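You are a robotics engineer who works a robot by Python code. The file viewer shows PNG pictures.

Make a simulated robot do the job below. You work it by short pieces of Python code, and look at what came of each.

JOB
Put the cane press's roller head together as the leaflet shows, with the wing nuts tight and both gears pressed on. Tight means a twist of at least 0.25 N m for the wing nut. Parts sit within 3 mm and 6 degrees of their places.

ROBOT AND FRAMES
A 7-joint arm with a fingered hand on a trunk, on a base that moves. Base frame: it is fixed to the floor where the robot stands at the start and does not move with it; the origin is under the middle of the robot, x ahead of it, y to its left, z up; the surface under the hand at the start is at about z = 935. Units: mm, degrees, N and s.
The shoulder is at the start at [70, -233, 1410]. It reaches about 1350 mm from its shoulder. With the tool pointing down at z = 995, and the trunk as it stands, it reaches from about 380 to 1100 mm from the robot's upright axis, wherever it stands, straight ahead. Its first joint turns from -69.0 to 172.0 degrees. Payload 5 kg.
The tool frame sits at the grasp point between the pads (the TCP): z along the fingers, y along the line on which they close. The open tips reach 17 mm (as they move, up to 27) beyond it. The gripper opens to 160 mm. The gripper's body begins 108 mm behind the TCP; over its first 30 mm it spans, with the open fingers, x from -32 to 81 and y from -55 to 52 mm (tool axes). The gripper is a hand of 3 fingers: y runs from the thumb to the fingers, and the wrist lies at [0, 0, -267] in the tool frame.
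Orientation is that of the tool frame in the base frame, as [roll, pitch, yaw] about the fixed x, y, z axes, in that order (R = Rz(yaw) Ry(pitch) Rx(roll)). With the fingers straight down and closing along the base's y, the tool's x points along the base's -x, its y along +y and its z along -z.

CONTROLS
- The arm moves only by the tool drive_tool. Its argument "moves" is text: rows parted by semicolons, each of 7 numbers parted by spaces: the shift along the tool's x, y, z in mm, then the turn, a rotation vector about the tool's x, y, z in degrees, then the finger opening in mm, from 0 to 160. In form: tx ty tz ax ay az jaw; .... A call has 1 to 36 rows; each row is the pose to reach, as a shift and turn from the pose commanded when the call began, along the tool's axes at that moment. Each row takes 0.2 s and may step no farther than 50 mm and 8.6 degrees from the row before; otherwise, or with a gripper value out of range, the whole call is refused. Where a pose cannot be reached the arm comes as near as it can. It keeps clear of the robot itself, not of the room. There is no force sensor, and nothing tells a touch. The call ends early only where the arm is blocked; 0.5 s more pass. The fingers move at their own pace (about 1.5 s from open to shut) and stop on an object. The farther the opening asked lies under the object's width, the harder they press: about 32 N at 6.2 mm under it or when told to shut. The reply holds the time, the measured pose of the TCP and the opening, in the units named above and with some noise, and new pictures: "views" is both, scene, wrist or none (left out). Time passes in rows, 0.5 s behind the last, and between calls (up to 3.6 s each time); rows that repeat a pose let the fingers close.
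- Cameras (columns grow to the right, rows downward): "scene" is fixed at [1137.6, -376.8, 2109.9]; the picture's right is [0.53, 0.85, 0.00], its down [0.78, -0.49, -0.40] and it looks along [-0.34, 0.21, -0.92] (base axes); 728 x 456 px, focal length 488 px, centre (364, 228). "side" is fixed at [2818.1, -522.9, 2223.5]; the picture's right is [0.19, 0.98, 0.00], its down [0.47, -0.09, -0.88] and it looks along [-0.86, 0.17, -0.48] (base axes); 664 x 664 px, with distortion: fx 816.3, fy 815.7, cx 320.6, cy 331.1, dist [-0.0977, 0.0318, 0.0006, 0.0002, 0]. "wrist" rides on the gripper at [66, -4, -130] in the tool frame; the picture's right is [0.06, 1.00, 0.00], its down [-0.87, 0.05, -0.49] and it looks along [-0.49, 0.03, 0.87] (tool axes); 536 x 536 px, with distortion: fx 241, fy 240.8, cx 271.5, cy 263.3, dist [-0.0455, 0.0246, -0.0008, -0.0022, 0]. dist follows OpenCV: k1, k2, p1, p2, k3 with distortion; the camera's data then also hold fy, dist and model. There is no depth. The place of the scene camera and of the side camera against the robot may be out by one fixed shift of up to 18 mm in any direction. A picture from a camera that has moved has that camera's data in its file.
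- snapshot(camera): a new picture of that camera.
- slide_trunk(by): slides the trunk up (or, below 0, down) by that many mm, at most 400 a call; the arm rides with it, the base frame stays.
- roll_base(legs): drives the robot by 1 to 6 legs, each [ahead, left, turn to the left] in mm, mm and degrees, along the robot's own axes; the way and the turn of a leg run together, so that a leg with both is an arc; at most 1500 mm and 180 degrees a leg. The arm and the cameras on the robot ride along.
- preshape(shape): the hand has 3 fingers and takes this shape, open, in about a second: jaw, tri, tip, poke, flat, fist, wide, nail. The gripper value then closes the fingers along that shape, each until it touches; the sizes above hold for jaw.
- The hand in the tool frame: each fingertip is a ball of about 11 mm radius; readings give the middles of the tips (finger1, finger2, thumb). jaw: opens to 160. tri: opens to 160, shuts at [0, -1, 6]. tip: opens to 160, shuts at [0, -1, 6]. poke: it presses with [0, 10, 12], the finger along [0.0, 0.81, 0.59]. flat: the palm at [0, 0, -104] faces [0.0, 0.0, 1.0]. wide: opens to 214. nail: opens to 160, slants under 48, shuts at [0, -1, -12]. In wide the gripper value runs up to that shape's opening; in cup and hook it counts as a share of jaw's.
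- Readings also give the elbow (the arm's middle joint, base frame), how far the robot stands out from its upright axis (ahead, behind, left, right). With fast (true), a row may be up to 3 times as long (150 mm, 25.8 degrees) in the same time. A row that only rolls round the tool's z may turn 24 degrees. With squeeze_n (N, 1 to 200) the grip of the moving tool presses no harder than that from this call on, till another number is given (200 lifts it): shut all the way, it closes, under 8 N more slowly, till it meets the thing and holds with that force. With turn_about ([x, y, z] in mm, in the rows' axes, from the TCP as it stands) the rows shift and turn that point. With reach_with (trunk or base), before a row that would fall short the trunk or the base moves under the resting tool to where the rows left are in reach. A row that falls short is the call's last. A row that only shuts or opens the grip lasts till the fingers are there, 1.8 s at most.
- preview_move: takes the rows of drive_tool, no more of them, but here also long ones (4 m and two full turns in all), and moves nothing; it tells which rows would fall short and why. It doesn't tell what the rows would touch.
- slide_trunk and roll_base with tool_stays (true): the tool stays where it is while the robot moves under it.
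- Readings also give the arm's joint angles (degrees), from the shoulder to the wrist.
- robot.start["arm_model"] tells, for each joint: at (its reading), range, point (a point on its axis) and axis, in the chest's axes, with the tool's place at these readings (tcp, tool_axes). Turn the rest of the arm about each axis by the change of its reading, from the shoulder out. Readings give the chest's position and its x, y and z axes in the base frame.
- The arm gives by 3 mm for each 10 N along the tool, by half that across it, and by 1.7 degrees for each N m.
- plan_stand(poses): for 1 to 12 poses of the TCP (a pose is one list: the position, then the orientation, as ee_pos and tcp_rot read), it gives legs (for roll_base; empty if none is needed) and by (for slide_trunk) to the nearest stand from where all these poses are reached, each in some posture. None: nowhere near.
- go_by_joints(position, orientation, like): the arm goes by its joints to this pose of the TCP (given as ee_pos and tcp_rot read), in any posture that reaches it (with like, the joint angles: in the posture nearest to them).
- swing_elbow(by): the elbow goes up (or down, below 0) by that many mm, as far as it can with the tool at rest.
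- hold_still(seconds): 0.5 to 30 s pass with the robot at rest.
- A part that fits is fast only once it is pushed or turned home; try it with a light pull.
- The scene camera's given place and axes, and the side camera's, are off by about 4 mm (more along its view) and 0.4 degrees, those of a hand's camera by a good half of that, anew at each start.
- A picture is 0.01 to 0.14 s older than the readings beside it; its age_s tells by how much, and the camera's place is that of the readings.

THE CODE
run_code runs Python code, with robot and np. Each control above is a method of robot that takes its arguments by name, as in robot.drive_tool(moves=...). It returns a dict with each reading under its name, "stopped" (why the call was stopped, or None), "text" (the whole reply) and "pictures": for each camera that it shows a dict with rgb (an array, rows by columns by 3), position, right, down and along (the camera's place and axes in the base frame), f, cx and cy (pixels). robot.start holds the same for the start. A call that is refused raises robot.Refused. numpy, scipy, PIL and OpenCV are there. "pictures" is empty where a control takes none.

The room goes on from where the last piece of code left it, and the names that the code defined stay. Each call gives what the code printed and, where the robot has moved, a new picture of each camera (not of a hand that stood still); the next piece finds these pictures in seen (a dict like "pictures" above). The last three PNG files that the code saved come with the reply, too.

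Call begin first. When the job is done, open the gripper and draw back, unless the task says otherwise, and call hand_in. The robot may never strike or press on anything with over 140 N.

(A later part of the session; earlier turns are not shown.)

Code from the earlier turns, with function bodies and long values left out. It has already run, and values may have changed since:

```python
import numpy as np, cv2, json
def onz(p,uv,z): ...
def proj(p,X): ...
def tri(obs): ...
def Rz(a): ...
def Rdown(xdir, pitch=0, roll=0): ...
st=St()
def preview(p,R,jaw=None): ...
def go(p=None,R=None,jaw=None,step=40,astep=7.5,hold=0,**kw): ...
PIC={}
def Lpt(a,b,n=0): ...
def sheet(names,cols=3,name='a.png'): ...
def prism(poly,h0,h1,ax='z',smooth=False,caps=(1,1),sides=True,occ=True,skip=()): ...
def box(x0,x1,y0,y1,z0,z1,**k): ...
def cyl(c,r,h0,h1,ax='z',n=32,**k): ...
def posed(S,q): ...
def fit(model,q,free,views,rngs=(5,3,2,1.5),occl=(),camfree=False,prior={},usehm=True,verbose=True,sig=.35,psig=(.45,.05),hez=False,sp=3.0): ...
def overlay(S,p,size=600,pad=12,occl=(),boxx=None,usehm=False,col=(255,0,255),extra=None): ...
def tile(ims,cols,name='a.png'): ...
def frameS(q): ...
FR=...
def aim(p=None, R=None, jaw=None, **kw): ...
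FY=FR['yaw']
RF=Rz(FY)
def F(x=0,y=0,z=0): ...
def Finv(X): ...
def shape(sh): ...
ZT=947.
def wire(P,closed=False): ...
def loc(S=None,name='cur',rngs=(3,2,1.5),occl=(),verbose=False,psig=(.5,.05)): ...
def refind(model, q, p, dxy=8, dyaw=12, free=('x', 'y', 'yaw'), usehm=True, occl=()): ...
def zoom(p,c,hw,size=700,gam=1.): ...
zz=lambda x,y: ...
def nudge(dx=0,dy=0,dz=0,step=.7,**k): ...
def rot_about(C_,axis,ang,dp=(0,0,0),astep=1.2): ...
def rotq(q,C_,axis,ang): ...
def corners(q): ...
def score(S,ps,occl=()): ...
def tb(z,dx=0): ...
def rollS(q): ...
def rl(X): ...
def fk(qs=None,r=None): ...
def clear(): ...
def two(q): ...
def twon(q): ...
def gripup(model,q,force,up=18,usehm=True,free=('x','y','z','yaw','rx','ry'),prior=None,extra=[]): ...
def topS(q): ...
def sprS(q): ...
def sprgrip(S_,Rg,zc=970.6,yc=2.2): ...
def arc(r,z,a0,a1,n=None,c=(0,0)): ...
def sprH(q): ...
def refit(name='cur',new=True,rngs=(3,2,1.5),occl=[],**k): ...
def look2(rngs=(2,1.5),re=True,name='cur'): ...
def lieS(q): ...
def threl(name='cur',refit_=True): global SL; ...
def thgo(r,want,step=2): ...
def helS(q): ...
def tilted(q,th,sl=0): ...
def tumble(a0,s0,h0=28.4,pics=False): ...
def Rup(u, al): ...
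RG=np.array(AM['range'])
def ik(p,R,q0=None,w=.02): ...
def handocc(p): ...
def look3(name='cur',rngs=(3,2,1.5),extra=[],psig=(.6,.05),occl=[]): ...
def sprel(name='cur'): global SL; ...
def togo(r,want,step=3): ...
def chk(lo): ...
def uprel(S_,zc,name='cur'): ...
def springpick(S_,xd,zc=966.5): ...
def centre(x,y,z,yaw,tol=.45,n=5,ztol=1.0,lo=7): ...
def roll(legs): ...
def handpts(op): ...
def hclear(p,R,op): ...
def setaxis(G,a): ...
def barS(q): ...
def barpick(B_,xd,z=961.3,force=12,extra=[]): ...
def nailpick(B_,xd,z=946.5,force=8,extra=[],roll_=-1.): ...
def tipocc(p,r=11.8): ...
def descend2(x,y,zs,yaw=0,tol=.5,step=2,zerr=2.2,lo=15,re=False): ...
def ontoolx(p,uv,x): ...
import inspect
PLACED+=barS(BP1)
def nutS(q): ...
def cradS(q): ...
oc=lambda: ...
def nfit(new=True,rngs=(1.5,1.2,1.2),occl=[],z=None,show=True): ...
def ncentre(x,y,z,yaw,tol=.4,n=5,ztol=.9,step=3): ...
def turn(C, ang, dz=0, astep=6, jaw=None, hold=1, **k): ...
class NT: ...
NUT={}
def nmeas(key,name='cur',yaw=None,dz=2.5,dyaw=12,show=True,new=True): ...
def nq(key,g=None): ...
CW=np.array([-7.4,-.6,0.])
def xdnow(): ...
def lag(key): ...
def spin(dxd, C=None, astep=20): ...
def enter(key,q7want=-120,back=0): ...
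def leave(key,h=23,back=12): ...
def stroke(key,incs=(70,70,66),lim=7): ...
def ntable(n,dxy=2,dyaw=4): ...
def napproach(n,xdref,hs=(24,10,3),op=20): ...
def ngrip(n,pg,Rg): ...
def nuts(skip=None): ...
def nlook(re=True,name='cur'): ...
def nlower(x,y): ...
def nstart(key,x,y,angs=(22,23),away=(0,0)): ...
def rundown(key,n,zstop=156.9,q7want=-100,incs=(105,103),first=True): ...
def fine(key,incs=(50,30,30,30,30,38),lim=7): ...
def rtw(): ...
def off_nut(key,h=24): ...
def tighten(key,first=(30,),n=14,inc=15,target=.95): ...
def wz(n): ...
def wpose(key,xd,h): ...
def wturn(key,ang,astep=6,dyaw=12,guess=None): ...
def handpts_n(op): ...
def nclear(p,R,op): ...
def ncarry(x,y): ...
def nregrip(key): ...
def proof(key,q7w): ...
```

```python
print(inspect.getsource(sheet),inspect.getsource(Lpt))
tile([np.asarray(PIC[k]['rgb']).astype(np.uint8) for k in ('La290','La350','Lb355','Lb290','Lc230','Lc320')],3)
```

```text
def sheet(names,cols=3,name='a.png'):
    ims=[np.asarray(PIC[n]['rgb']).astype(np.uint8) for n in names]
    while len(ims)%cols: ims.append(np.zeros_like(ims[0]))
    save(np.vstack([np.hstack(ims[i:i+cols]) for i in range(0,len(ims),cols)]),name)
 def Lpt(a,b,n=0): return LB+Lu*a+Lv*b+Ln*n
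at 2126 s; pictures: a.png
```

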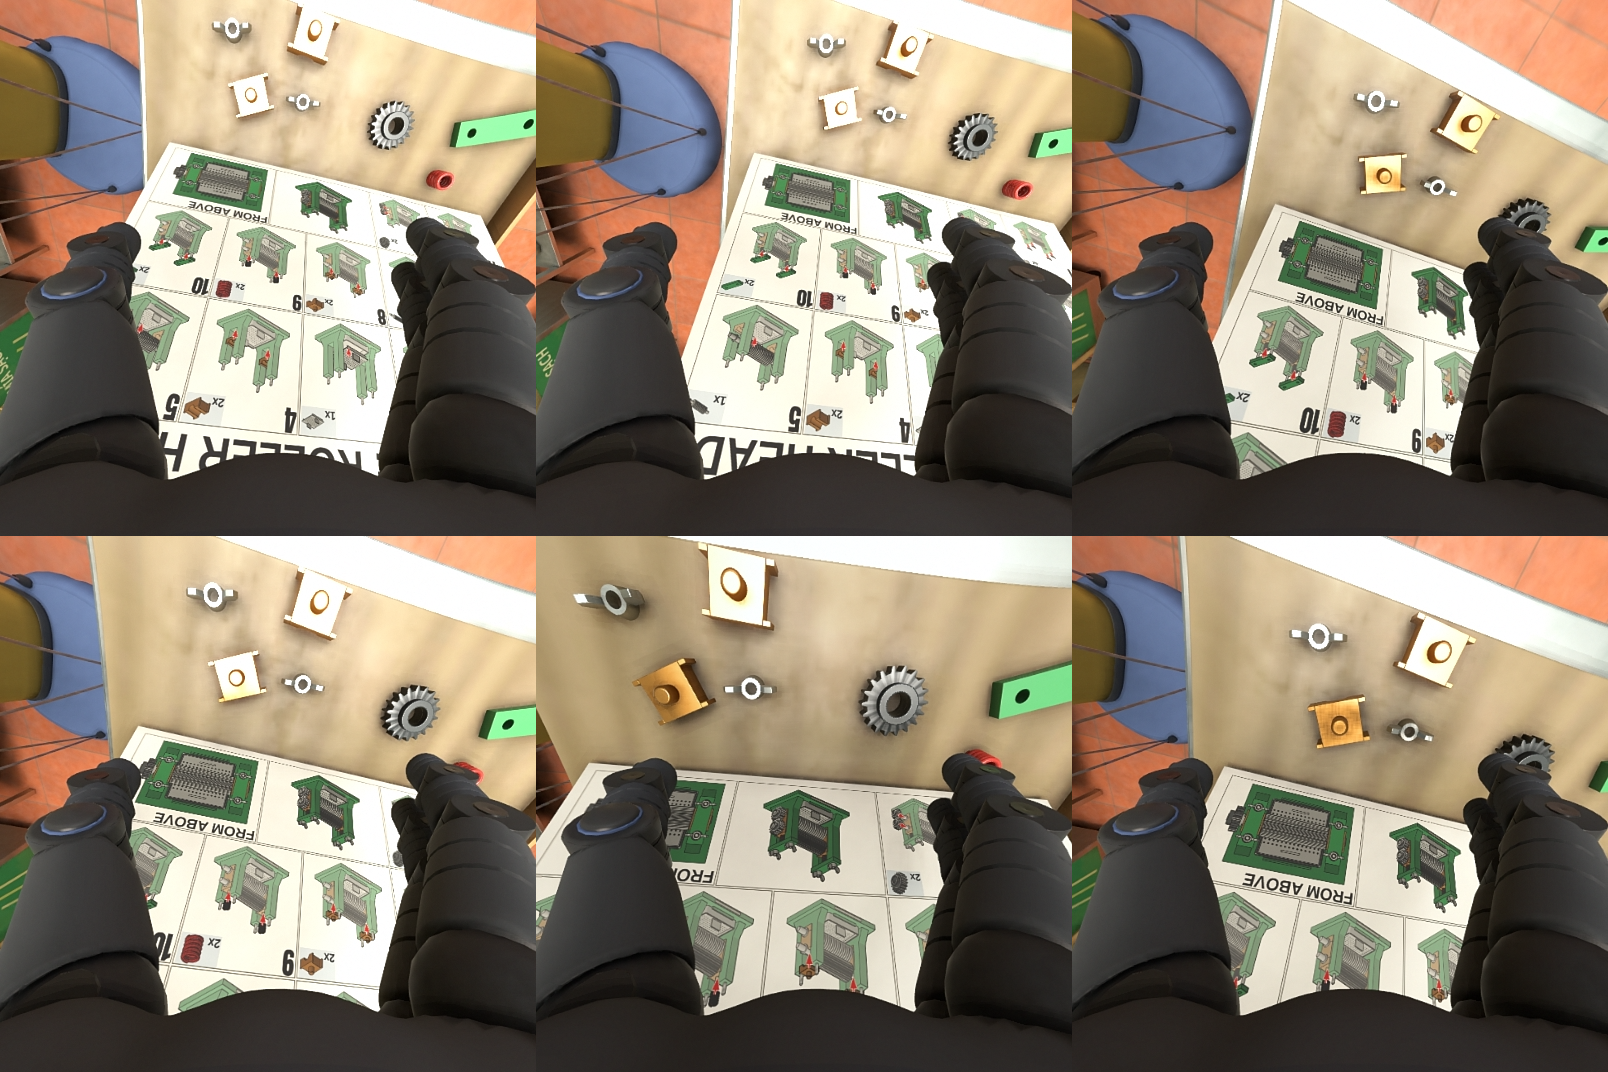

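```python
print(RG.T, st.last['chest position'],np.round(st.last['chest axes'],3).tolist(),st.last['robot x, y, heading']);print({k:v for k,v in st.last.items() if k not in('pictures','text')}.keys());print(st.last['text'])
RH=RF@np.array([[0,0,1.],[1.,0,0],[0,1.,0]]).T   # columns: tool x=up, y=frame +x, z=frame +y
print(RH,np.linalg.det(RH))
def ikb(p,R,q0,sh=(0,0,0),w=.02):
    return ik(np.array(p)-np.array(sh),R,q0,w)
rng=np.random.default_rng(0)
for sh in ((0,0,0),(0,-180,0),(0,-380,0),(0,-580,0),(60,-380,0),(0,-380,-150)):
    sol=[]
    for t in range(14):
        q0=np.array([90,45,-110,70,-50,70,90.])+(rng.normal(size=7)*45 if t else 0)
        q,e=ikb(F(0,-110,53.7),RH,q0,sh,.003)
        if e<.3:
            P,T=fk(q);P=P+sh;m=np.minimum(q-RG[:,0],RG[:,1]-q).min();sol.append((round(m),q.round().tolist(),Finv(P[3]).round().tolist()))
    sol.sort(key=lambda s:-s[0]);print(sh,len(sol));[print('   ',s) for s in sol[:3]]
```

```text
[[ -66.  -23. -147.    2.  -84. -115. -172.]
 [ 170.  147.  147.  144.   84.  115.  172.]] [63.8, 172.9, 1423.0] [[1.0, -0.003, -0.004], [0.003, 1.0, 0.005], [0.004, -0.005, 1.0]] [62.5, 178.2, 0.0]
dict_keys(['stopped', 'time_s', 'ee_pos', 'tcp_rot', 'opening', 'shape', 'fingertips', 'joint angles', 'elbow', "joints allow a turn about the tool's z of", 'trunk travel left (down, up)', 'robot x, y, heading', 'stands out', 'chest position', 'chest axes'])
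time_s: 2126.2
ee_pos: [692.6, -151.5, 1162.6]
tcp_rot: [180.0, 0.1, -176.4]
opening: 13.1
shape: jaw
fingertips: [[15.4, 15.5, 6.1], [-16.0, 16.3, 5.4], [0.2, -17.0, 4.2]]
joint angles: [125.5, 52.8, -123.5, 122.9, -75.5, 14.7, 62.0]
elbow: [437.9, -479.3, 1617.2]
joints allow a turn about the tool's z of: [110.0, -230.0]
trunk travel left (down, up): [-813.0, 127.0]
robot x, y, heading: [62.5, 178.2, 0.0]
stands out: [691.0, 280.0, 280.0, 763.0]
chest position: [63.8, 172.9, 1423.0]
chest axes: [[1.0, -0.0028, -0.0038], [0.0028, 1.0, 0.0048], [0.0038, -0.0048, 1.0]]
[[ 0.    0.98 -0.22]
 [ 0.    0.22  0.98]
 [ 1.    0.    0.  ]] 1.0
(0, 0, 0) 13
    (31, [66.0, 62.0, -94.0, 77.0, -44.0, 84.0, 109.0], [-410.0, -382.0, 336.0])
    (31, [65.0, 61.0, -92.0, 77.0, -49.0, 84.0, 105.0], [-406.0, -380.0, 333.0])
    (31, [65.0, 61.0, -92.0, 77.0, -50.0, 84.0, 104.0], [-405.0, -380.0, 332.0])
(0, -180, 0) 13
    (45, [54.0, 57.0, -78.0, 90.0, -31.0, 66.0, 127.0], [-436.0, -531.0, 266.0])
    (39, [47.0, 54.0, -66.0, 89.0, -45.0, 64.0, 119.0], [-441.0, -518.0, 232.0])
    (38, [47.0, 54.0, -65.0, 88.0, -46.0, 63.0, 118.0], [-442.0, -517.0, 230.0])
(0, -380, 0) 14
    (36, [53.0, 45.0, -78.0, 95.0, -23.0, 50.0, 136.0], [-397.0, -662.0, 211.0])
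    (35, [40.0, 39.0, -53.0, 92.0, -49.0, 44.0, 123.0], [-425.0, -616.0, 124.0])
    (35, [39.0, 39.0, -53.0, 92.0, -49.0, 44.0, 122.0], [-425.0, -615.0, 122.0])
(0, -580, 0) 13
    (43, [44.0, 25.0, -63.0, 90.0, -38.0, 34.0, 129.0], [-374.0, -710.0, 101.0])
    (43, [45.0, 25.0, -63.0, 90.0, -38.0, 34.0, 129.0], [-373.0, -711.0, 102.0])
    (42, [43.0, 24.0, -59.0, 89.0, -42.0, 33.0, 127.0], [-380.0, -699.0, 87.0])
(60, -380, 0) 13
    (43, [38.0, 44.0, -58.0, 101.0, -40.0, 43.0, 127.0], [-405.0, -660.0, 137.0])
    (43, [39.0, 44.0, -59.0, 101.0, -39.0, 43.0, 128.0], [-404.0, -663.0, 142.0])
    (41, [36.0, 43.0, -55.0, 101.0, -43.0, 42.0, 126.0], [-410.0, -652.0, 124.0])
(0, -380, -150) 13
    (33, [45.0, 42.0, -49.0, 103.0, -45.0, 42.0, 139.0], [-416.0, -646.0, 19.0])
    (32, [41.0, 39.0, -42.0, 103.0, -52.0, 40.0, 136.0], [-417.0, -624.0, -10.0])
    (32, [46.0, 43.0, -52.0, 103.0, -42.0, 42.0, 140.0], [-415.0, -654.0, 31.0])
at 2126 s; pictures: none, as the robot has not moved
```

```python
go(F(0,-100,260),step=30,verbose=False);go(jaw=70,verbose=False)
go([735,-430,1120],Rdown(FY-90),step=35,verbose=False,hold=1);loc(None,'dk0')
go([760,-400,1060],Rdown(FY-150),step=35,verbose=False,hold=1);loc(None,'dk1')
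go([860,-200,1100],Rdown(FY-90),step=35,verbose=False)
go([858,-150,1030],Rdown(FY-90),step=25,verbose=False,hold=1);loc(None,'g1a');print(st.last['joint angles'])
c=np.array([722,-452,ZT+20.]);g=np.array([848,-133,ZT+12.])
tile([zoom('dk0',proj(PIC['dk0'],c[None])[0],60,600),zoom('dk1',proj(PIC['dk1'],c[None])[0],80,600),zoom('g1a',proj(PIC['g1a'],g[None])[0],45,600)],3)
print(proj(PIC['dk0'],c[None]),proj(PIC['dk1'],c[None]),proj(PIC['g1a'],g[None]))
```

```text
[109.7, 42.0, -124.8, 97.9, -67.1, 11.3, -48.8]
[[285.95 176.86]] [[259.28 133.66]] [[275.02 235.27]]
at 2138 s; pictures: scene, wrist, side, a.png
```

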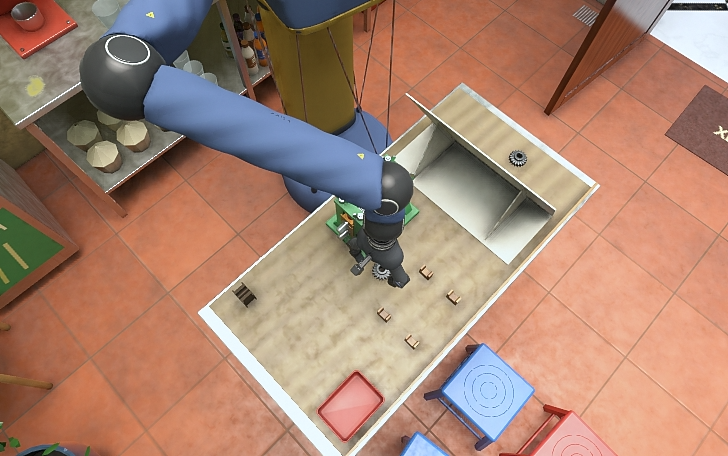

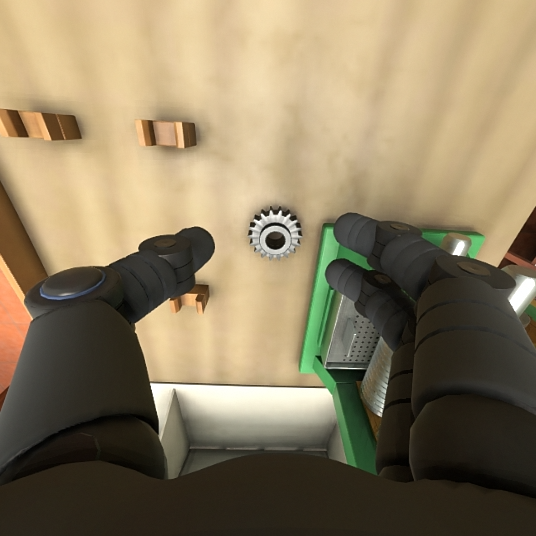

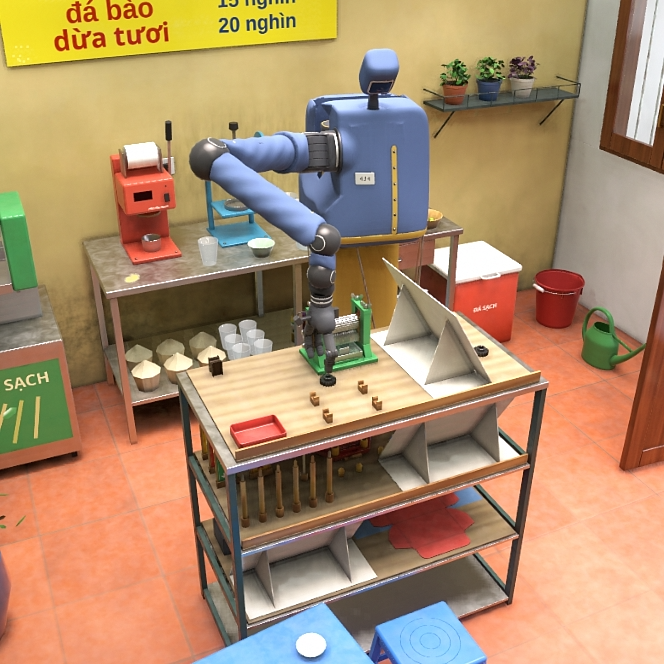

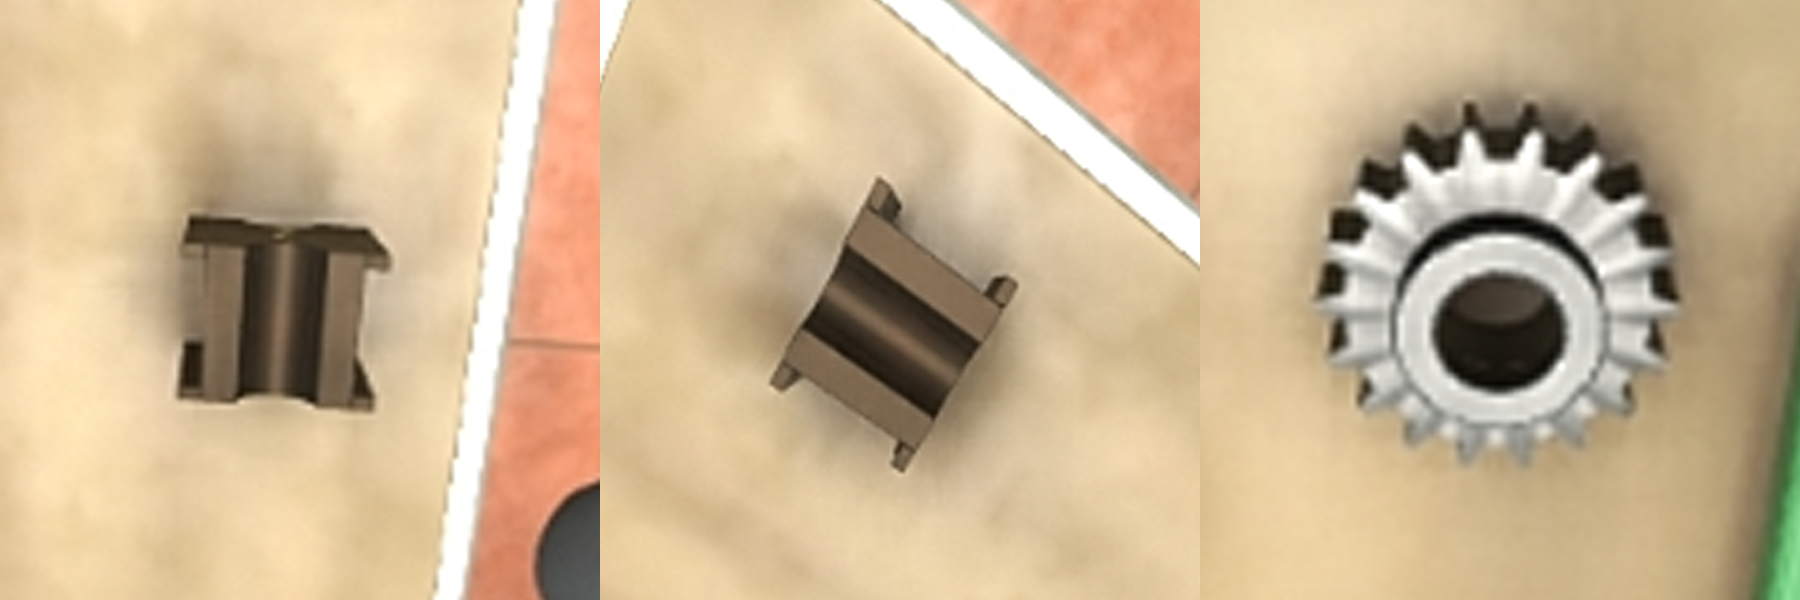

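```python
print(st.last['ee_pos'],st.p,st.last['tcp_rot'],st.last['fingertips'],st.last['opening'])
ims=[zoom(seen['side'],(325,335),60,600),zoom(seen['scene'],(375,245),50,600),zoom(seen['wrist'],(420,330),130,600,gam=.6)]
go(st.p+RF@np.array([35,-35,20.]),step=12,verbose=False,hold=1);print(st.last['ee_pos'],st.p,st.last['fingertips'])
p=loc(None,'g1b');q=fit(frameS,FR,['x','y','yaw'],[p],rngs=(3,2,1.5),occl=PLACED+handocc(p),usehm=False,sp=3);print(FR['x'],FR['y'],FR['yaw'])
tile(ims,3)
```

```text
[856.1, -151.8, 1030.9] [ 858. -150. 1030.] [179.9, 0.0, -77.7] [[15.0, 44.5, 5.7], [-14.9, 44.6, 6.2], [0.9, -46.8, 5.1]] 69.6
[899.9, -178.9, 1049.4] [ 899.81 -176.49 1050.  ] [[15.0, 44.5, 5.7], [-14.9, 44.6, 6.2], [0.9, -46.8, 5.1]]
n 86 med 0.40 x=717.00(0.21) y=-74.32(0.27) yaw=13.03(0.18) 
713.7963439594295 -73.26185789427853 12.642258115747127
at 2139 s; pictures: scene, wrist, side, a.png
```

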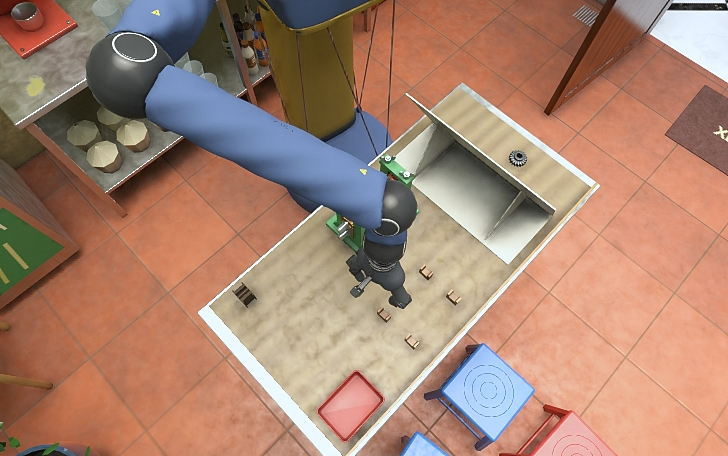

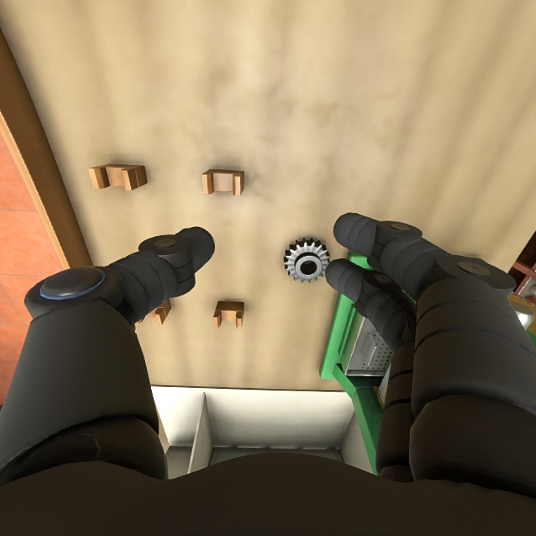

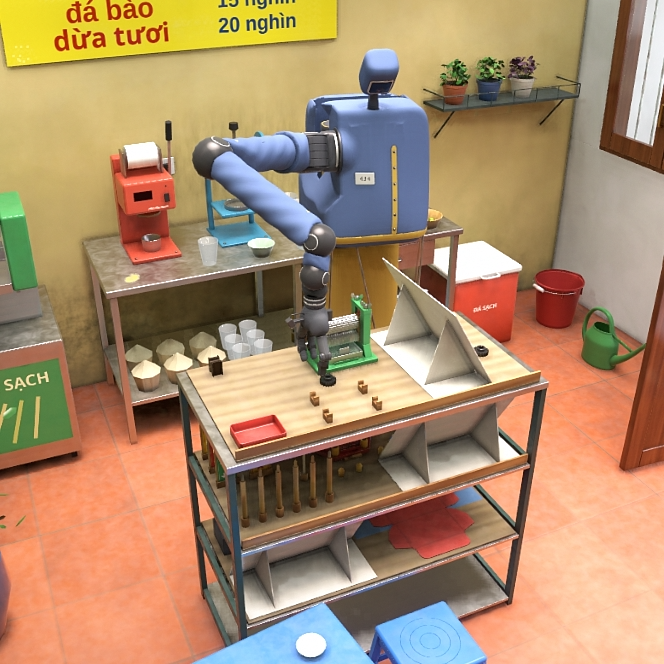

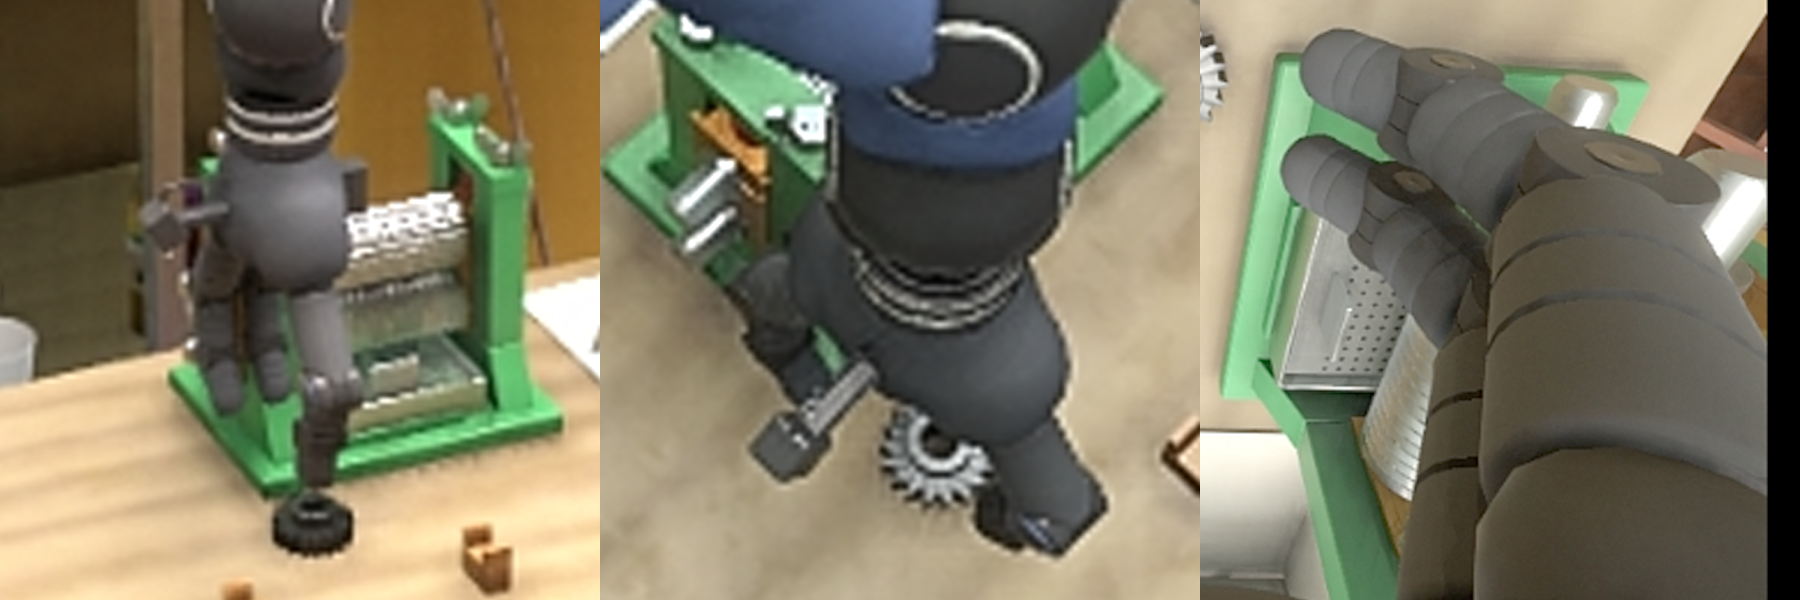

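```python
def gearS(q):
    S=[dict(cyl((0,0),q['rr'],0,q['ht'],n=18),E=[],smooth=False)]
    for k in range(18):
        poly=np.array([(q['rr']-.3,-q['wr']),(q['ra'],-q['wa']),(q['ra'],q['wa']),(q['rr']-.3,q['wr'])])@Rz(20*k)[:2,:2].T
        S.append(prism(poly,0,q['ht'],caps=(q.get('bot',0),1),sides=False,skip=[(0,3),(1,3)]))
    h=cyl((0,0),q['rh'],q['ht'],q['hh'],n=36,caps=(1,1));S.append(h)
    a=np.arange(28)*2*np.pi/28
    S.append(dict(wire(np.c_[q['rb']*np.cos(a),q['rb']*np.sin(a),np.full(28,q['hh']+.01)],True),n=99))
    return posed(S,q)
G0=dict(rr=19.8,ra=25.5,wr=2.6,wa=.9,ht=14.,rh=14.5,hh=23.,rb=8.6,z=ZT,bot=1)
p=PIC['g1a'];c=onz(p,(275.02+(300-300)/6.667,235.27+(330-300)/6.667),ZT+23);print(c)
g1=refind(gearS,dict(G0,x=c[0],y=c[1],yaw=0),p,dxy=2,dyaw=10,usehm=False)
fr=['x','y','yaw','rr','ra','wr','wa','ht','rh','hh','rb']
g1=fit(gearS,g1,fr,['g1a','g1b'],rngs=(2,1.5,1.2),camfree=True,usehm=False,sp=1.,psig=(.8,.1),prior=dict({k:1.5 for k in fr},yaw=5,x=3,y=3));print(fit.cp)
ims=[overlay(gearS(g1),v,700,pad=6) for v in fit.views]
def dkS(q): return posed([box(-17,17,-q['W'],q['W'],0,q['h'],caps=(1,1))],q)
dk=dict(x=722,y=-452,z=ZT,yaw=FY,W=18,h=40)
A=tri([PIC['dk0'],PIC['dk1']],[(285.95+(205-300)/5,176.86+(400-300)/5),(259.28+(785-600-300)/3.75,133.66+(362-300)/3.75)]) if 0 else None
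tile(ims,2)
```

```text
[ 848.29 -133.45  970.  ]
n 211 med 0.53 x=847.99(0.10) y=-132.16(0.09) yaw=-5.09(0.24) 
n 692 med 0.20 x=848.36(0.64) y=-132.50(0.68) yaw=-4.97(0.12) rr=19.72(1.42) ra=25.28(1.42) wr=2.36(0.50) wa=0.27(0.50) ht=12.74(0.25) rh=13.42(0.08) hh=20.95(0.28) rb=8.59(0.09) 
[[ 0.24 -0.17  0.11 -0.03 -0.01  0.  ]
 [-0.27  0.19  0.08 -0.    0.01 -0.  ]]
at 2139 s; pictures: a.png
```

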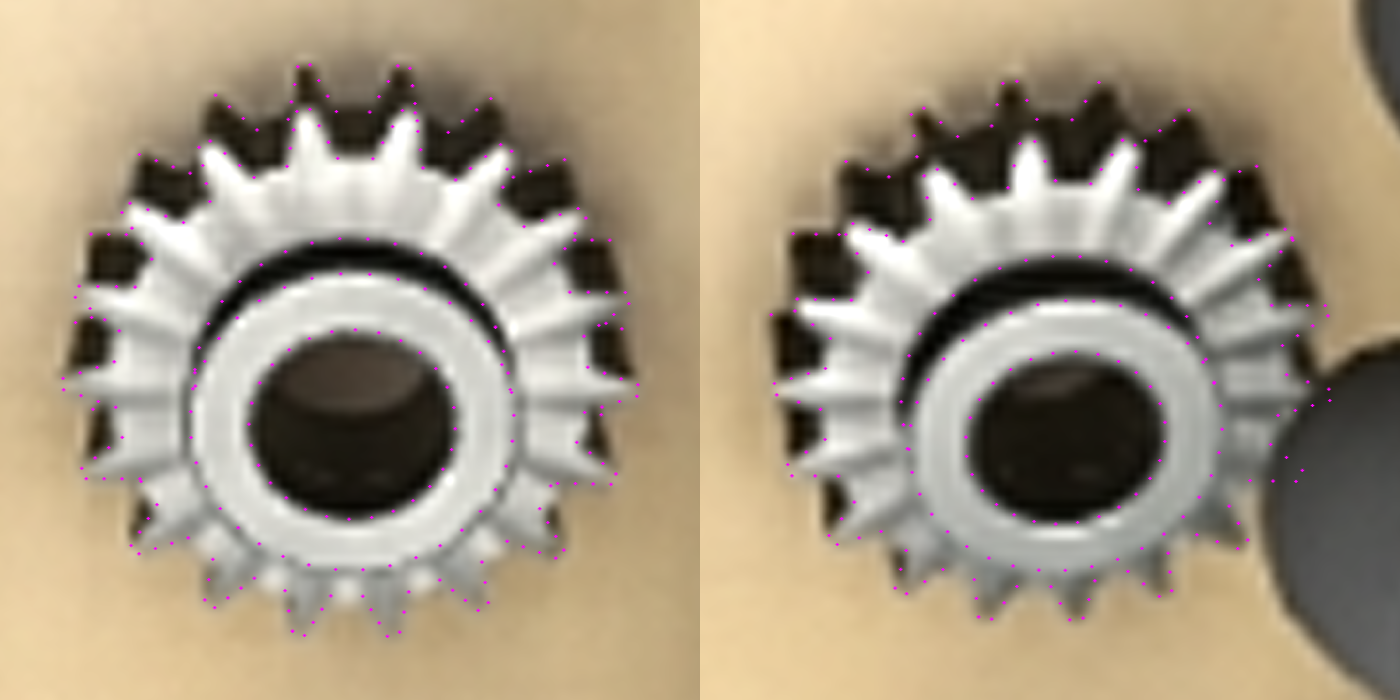

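```python
for k in ('N60','N48','N40','N32','N26'): print(k,PIC[k]['tips'].tolist())
g=np.array([g1['x'],g1['y'],ZT+8])
R1=Rdown(FY-80,-38);p1=g+RF@np.array([22,-75,45.]);print(Finv(p1+R1@[66,-4,-130]),Finv(p1+R1@[0,0,-267]))
preview(p1,R1)
go(p1+[0,0,50],R1,jaw=70,step=20,astep=7,verbose=False);go(p1+[0,0,8],step=10,verbose=False,hold=1);p=loc(None,'g1c')
g1=fit(gearS,g1,fr,['g1a','g1b','g1c'],rngs=(3,2,1.5,1.2),camfree=True,usehm=False,sp=1.,psig=(1.,.1),prior=dict({k:1.5 for k in fr},yaw=5,x=3,y=3));print(fit.cp)
tile([overlay(gearS(g1),fit.views[2],700,pad=6),zoom(p,proj(p,g[None])[0],42,700,gam=.6)],2)
```

```text
N60 [[15.7, 39.9, -2.9], [-15.1, 40.1, -2.3], [0.4, -41.9, -3.8]]
N48 [[15.2, 35.0, -11.5], [-14.9, 33.3, -12.0], [0.6, -35.3, -13.2]]
N40 [[15.3, 30.5, -11.0], [-14.8, 29.9, -10.8], [0.5, -32.7, -13.6]]
N32 [[15.2, 25.8, -12.3], [-15.4, 26.6, -11.9], [-0.5, -28.2, -13.1]]
N26 [[15.0, 23.0, -12.8], [-14.6, 24.5, -11.7], [0.2, -25.4, -12.6]]
[ 167.2  -291.6   100.85] [ 168.88 -324.14  249.44]
every row is in reach
fingertips at the last pose, as now bent (base frame): [[846.0, -228.0, 986.0], [837.0, -206.0, 1004.0], [927.0, -182.0, 996.0]]
n 969 med 0.23 x=848.52(0.64) y=-132.92(0.72) yaw=-4.97(0.11) rr=19.74(1.41) ra=25.27(1.41) wr=2.42(0.53) wa=0.23(0.53) ht=12.92(0.13) rh=13.46(0.07) hh=21.16(0.17) rb=8.53(0.09) 
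[[ 0.41 -0.57  0.34 -0.04 -0.02  0.01]
 [-0.15 -0.14  0.23 -0.02 -0.   -0.  ]
 [-0.28  0.76 -0.18 -0.01 -0.   -0.01]]
at 2143 s; pictures: scene, wrist, side, a.png
```

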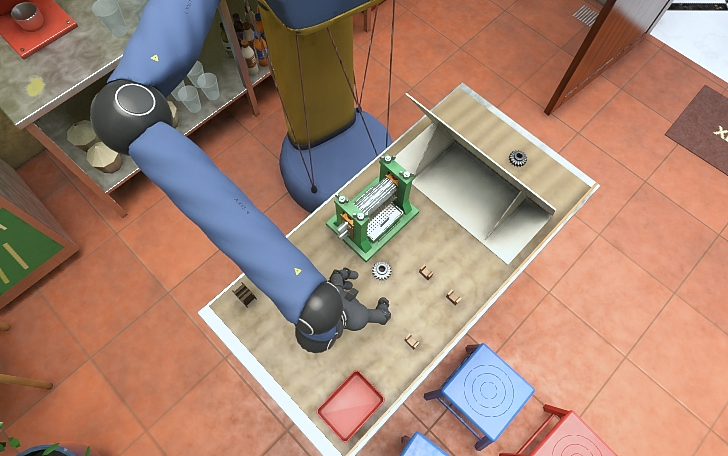

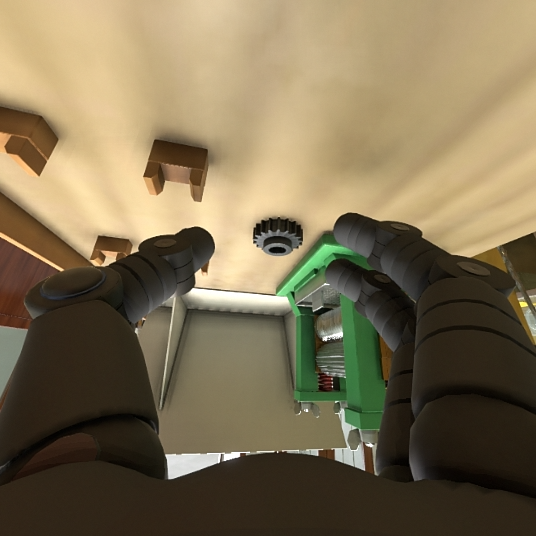

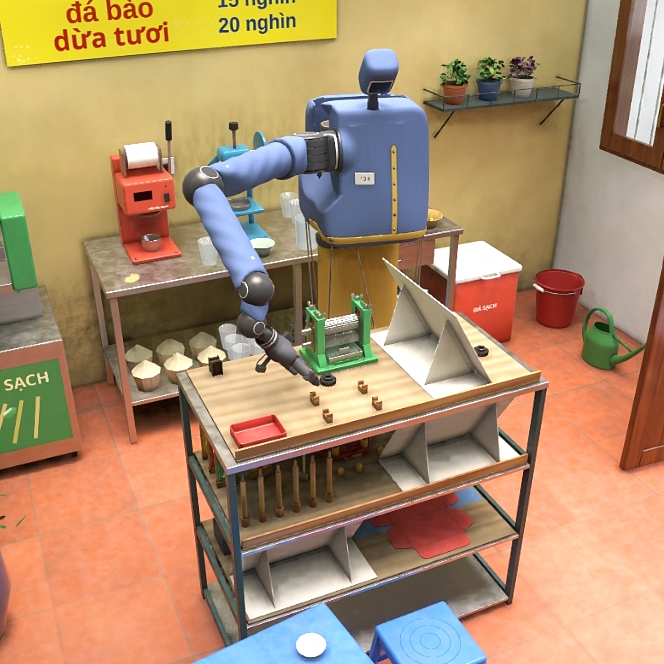

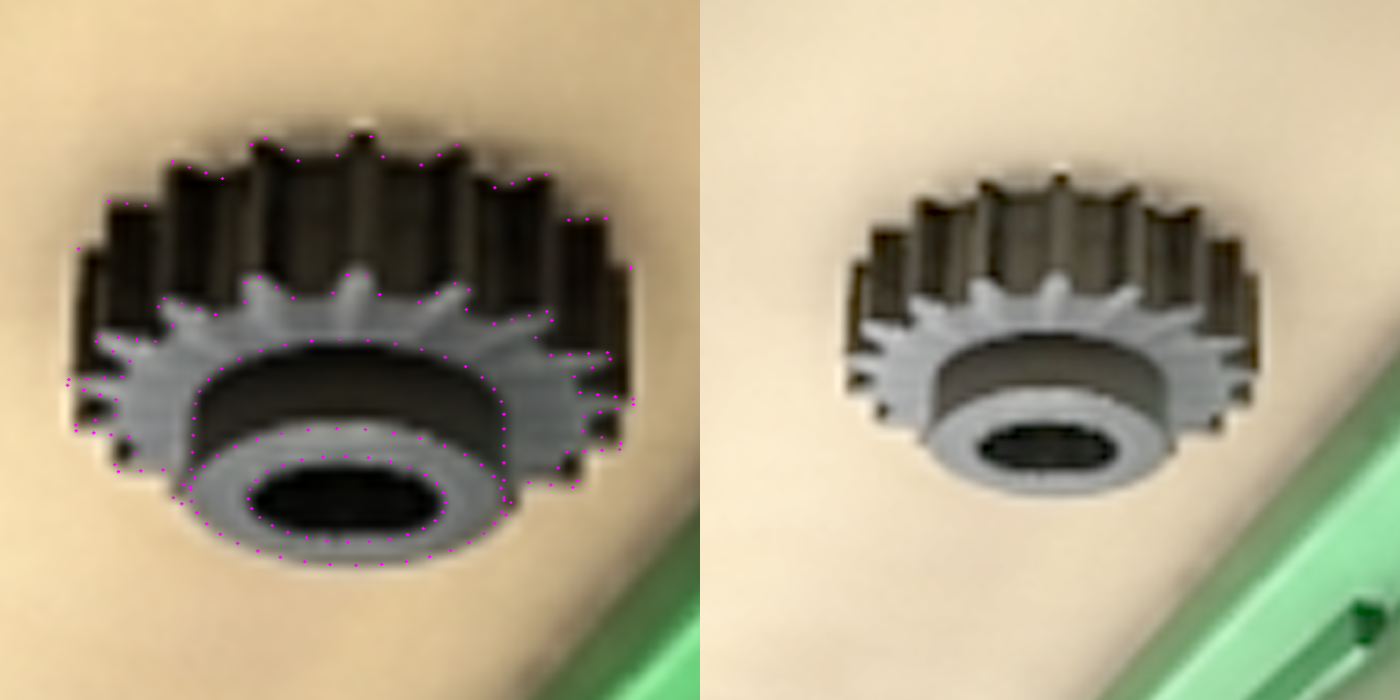

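```python
G0={k:g1[k] for k in ('rr','ra','wr','wa','ht','rh','hh','rb','z','bot')}
z0=lambda u,v:(285.95+(u-300)/5,176.86+(v-300)/5);z1=lambda u,v:(259.28+(u-900)/3.75,133.66+(v-300)/3.75)
for a,b in (((204,401),(785,362)),((352,405),(845,240)),((361,250),(979,342)),((206,247),(912,449))):
    pass
C0=[z0(*a) for a in((204,401),(352,406),(361,252),(207,246))];C1=[z1(*a) for a in((785,362),(868,209),(1001,306),(912,449))]
for s in range(4):
    o=[tri([(PIC['dk0'],np.array(C0[i])),(PIC['dk1'],np.array(C1[(i+s)%4]))]) for i in range(4)]
    print(s,[ (Finv(X).round(0).tolist(),e) for X,e in o])
```

```text
0 [([-60.0, -375.0, 105.0], [7.16, 12.18]), ([-81.0, -375.0, 108.0], [5.33, 10.46]), ([-95.0, -355.0, -129.0], [8.0, 10.56]), ([-47.0, -361.0, -61.0], [10.24, 12.7])]
1 [([-70.0, -376.0, 121.0], [21.18, 40.01]), ([-86.0, -354.0, 28.0], [0.31, 0.49]), ([-71.0, -377.0, 110.0], [28.26, 45.85]), ([-54.0, -384.0, 28.0], [0.21, 0.3])]
2 [([-70.0, -356.0, 47.0], [15.56, 24.3]), ([-71.0, -366.0, 110.0], [13.24, 22.74]), ([-71.0, -386.0, 95.0], [14.69, 24.54]), ([-70.0, -384.0, 38.0], [16.19, 24.68])]
3 [([-55.0, -354.0, 33.0], [0.27, 0.39]), ([-72.0, -377.0, 129.0], [5.92, 11.47]), ([-86.0, -384.0, 23.0], [0.09, 0.15]), ([-70.0, -345.0, -229.0], [9.86, 12.22])]
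at 2143 s; pictures: none, as the robot has not moved
```

```python
P,T=fk();print([Finv(x).round().tolist() for x in P],np.linalg.norm(np.diff(P,axis=0),axis=1).round(),((P-P[7])@T).round())
ims=[]
for cam,hw in(('side',90),('scene',90)):
    v=seen[cam];uv=proj(v,P);c=uv[5]*.6+uv[7]*.4;im=zoom(v,c,hw,900);s=900/(2*hw)
    for i in range(3,8):
        d=(P[i]-v['position'])@np.array(v['along']);u=(uv[i]-c)*s+450
        cv2.circle(im,(int(u[0]),int(u[1])),4,(255,0,0),-1)
        if i<7:
            for r,col in((35,(0,255,0)),(45,(255,255,0))): cv2.circle(im,(int(u[0]),int(u[1])),int(r*v['f']/d*s),col,1)
    ims.append(im)
tile(ims,2)
```

```text
[[-549.0, 228.0, 461.0], [-568.0, 143.0, 461.0], [-481.0, -0.0, 479.0], [-247.0, -318.0, 505.0], [150.0, -302.0, 353.0], [162.0, -324.0, 262.0], [156.0, -290.0, 218.0], [134.0, -162.0, 51.0]] [ 88. 168. 395. 426.  94.  55. 212.] [[-649.  604.  -16.]
 [-585.  638.  -66.]
 [-473.  577. -176.]
 [-210.  402. -412.]
 [ -74.    8. -325.]
 [  -0.    0. -267.]
 [  -0.    0. -212.]
 [   0.    0.    0.]]
at 2143 s; pictures: a.png
```

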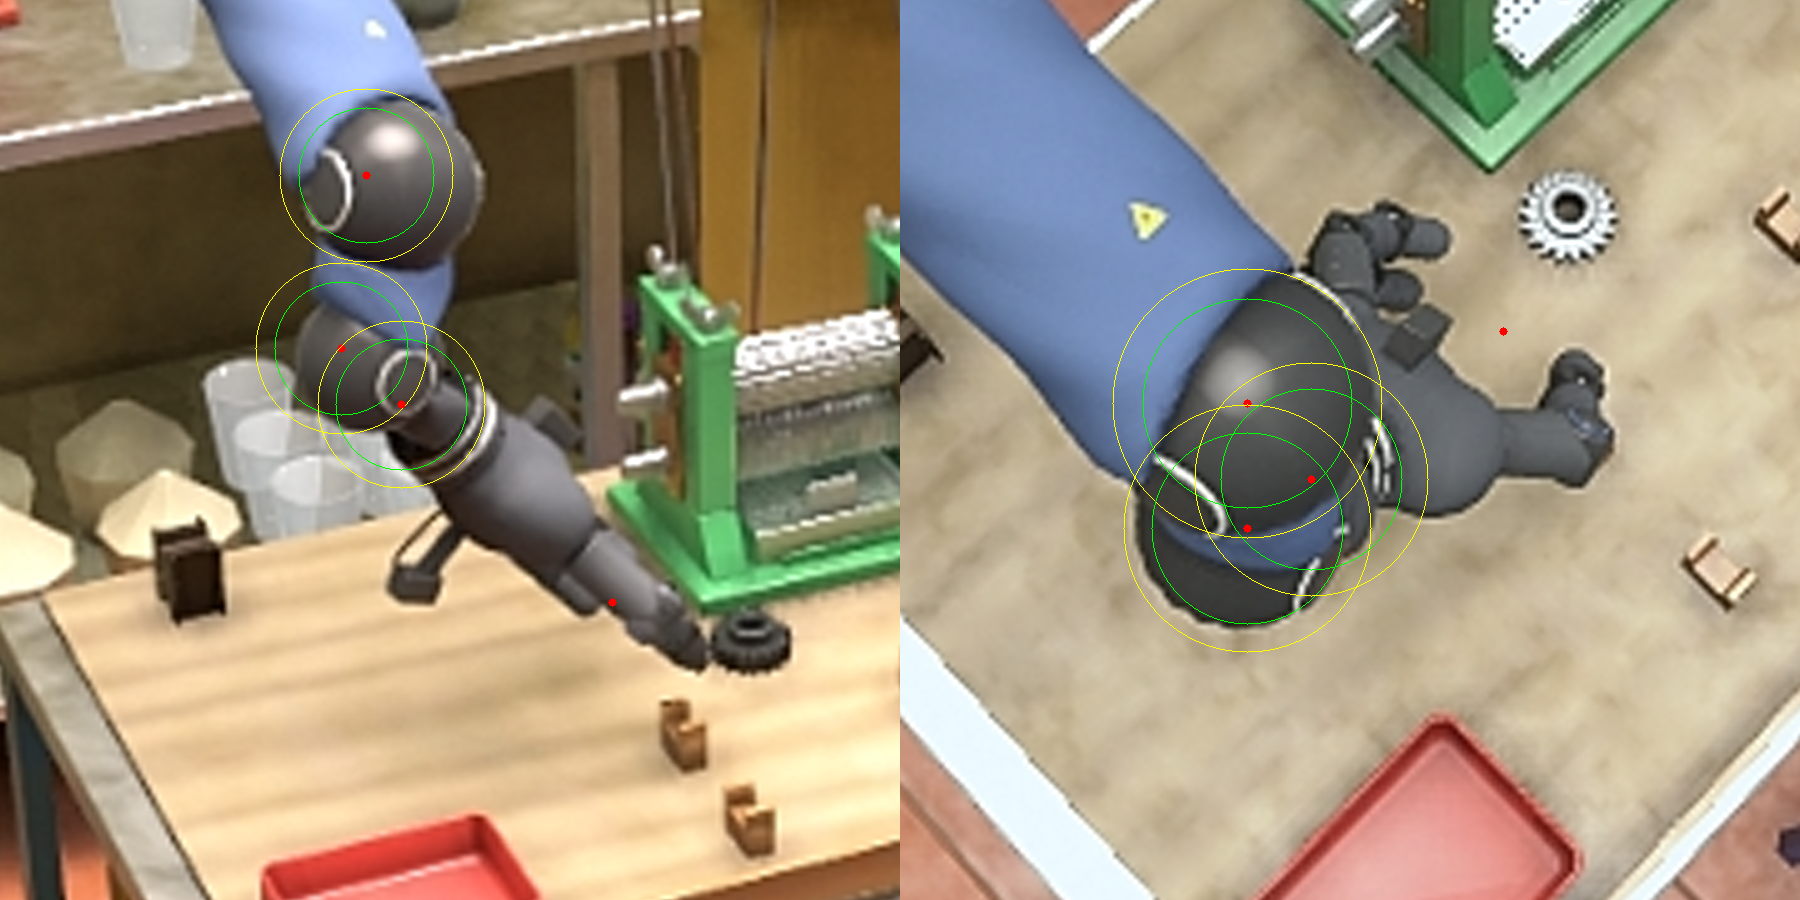

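```python
go(st.p+[0,0,70],step=20,verbose=False)
go([880,-170,1190],Rdown(15),step=25,verbose=False)
shape('nail');go(jaw=53,verbose=False,hold=2);print(st.last['fingertips'])
def gtable(g,dxy=2,dyaw=4):
    p=loc(None);q=refind(gearS,g,p,dxy=dxy,dyaw=dyaw,usehm=False,occl=tipocc(p,11.3));g.update(x=q['x'],y=q['y'],yaw=q['yaw']);return p
def gapproach(g,xdref,hs=(40,22,8),op=53):
    for h in hs:
        xd=xdref+(g['yaw']-xdref+10)%20-10;Rg=Rdown(xd,0,-1.2);pg=np.array([g['x'],g['y'],ZT-3.])-Rg[:,1]*.7
        for i in range(3):
            aim(pg+[0,0,h],Rg,jaw=op,step=15 if h>25 else 5,hold=1,verbose=False);p=gtable(g);pg=np.array([g['x'],g['y'],ZT-3.])-Rg[:,1]*.7
            e=(p['tool'][0]-pg-[0,0,h])@Rg;print('  h',h,'err(tool)',e)
            if np.abs(e[:2]).max()<(1.5 if h>25 else .9): break
    return pg,Rg
g1=dict(G0,x=g1['x'],y=g1['y'],yaw=g1['yaw']);print(Finv([g1['x'],g1['y'],ZT]))
go([g1['x']+6,g1['y'],1120],step=25,verbose=False)
pg,Rg=gapproach(g1,15,hs=(70,24));print(st.last['fingertips'])
tile([overlay(gearS(g1),'cur',700,pad=35,occl=oc())],1)
```

```text
[[15.3, 35.6, -8.4], [-15.1, 35.9, -8.2], [-0.4, -37.3, -9.0]]
[118.4  -87.7  -13.96]
n 237 med 0.28 x=848.55(0.06) y=-131.53(0.06) yaw=-4.98(0.15) 
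  h 70 err(tool) [ 0.05  0.49 -0.39]
n 280 med 0.29 x=847.54(0.05) y=-131.99(0.05) yaw=-4.96(0.11) 
  h 24 err(tool) [-1.04 -0.69 -0.05]
n 275 med 0.29 x=847.88(0.05) y=-131.92(0.05) yaw=-4.91(0.11) 
  h 24 err(tool) [0.31 0.02 0.64]
[[15.2, 37.6, -7.9], [-15.6, 36.7, -8.7], [0.5, -38.1, -9.7]]
at 2157 s; pictures: scene, wrist, side, a.png
```

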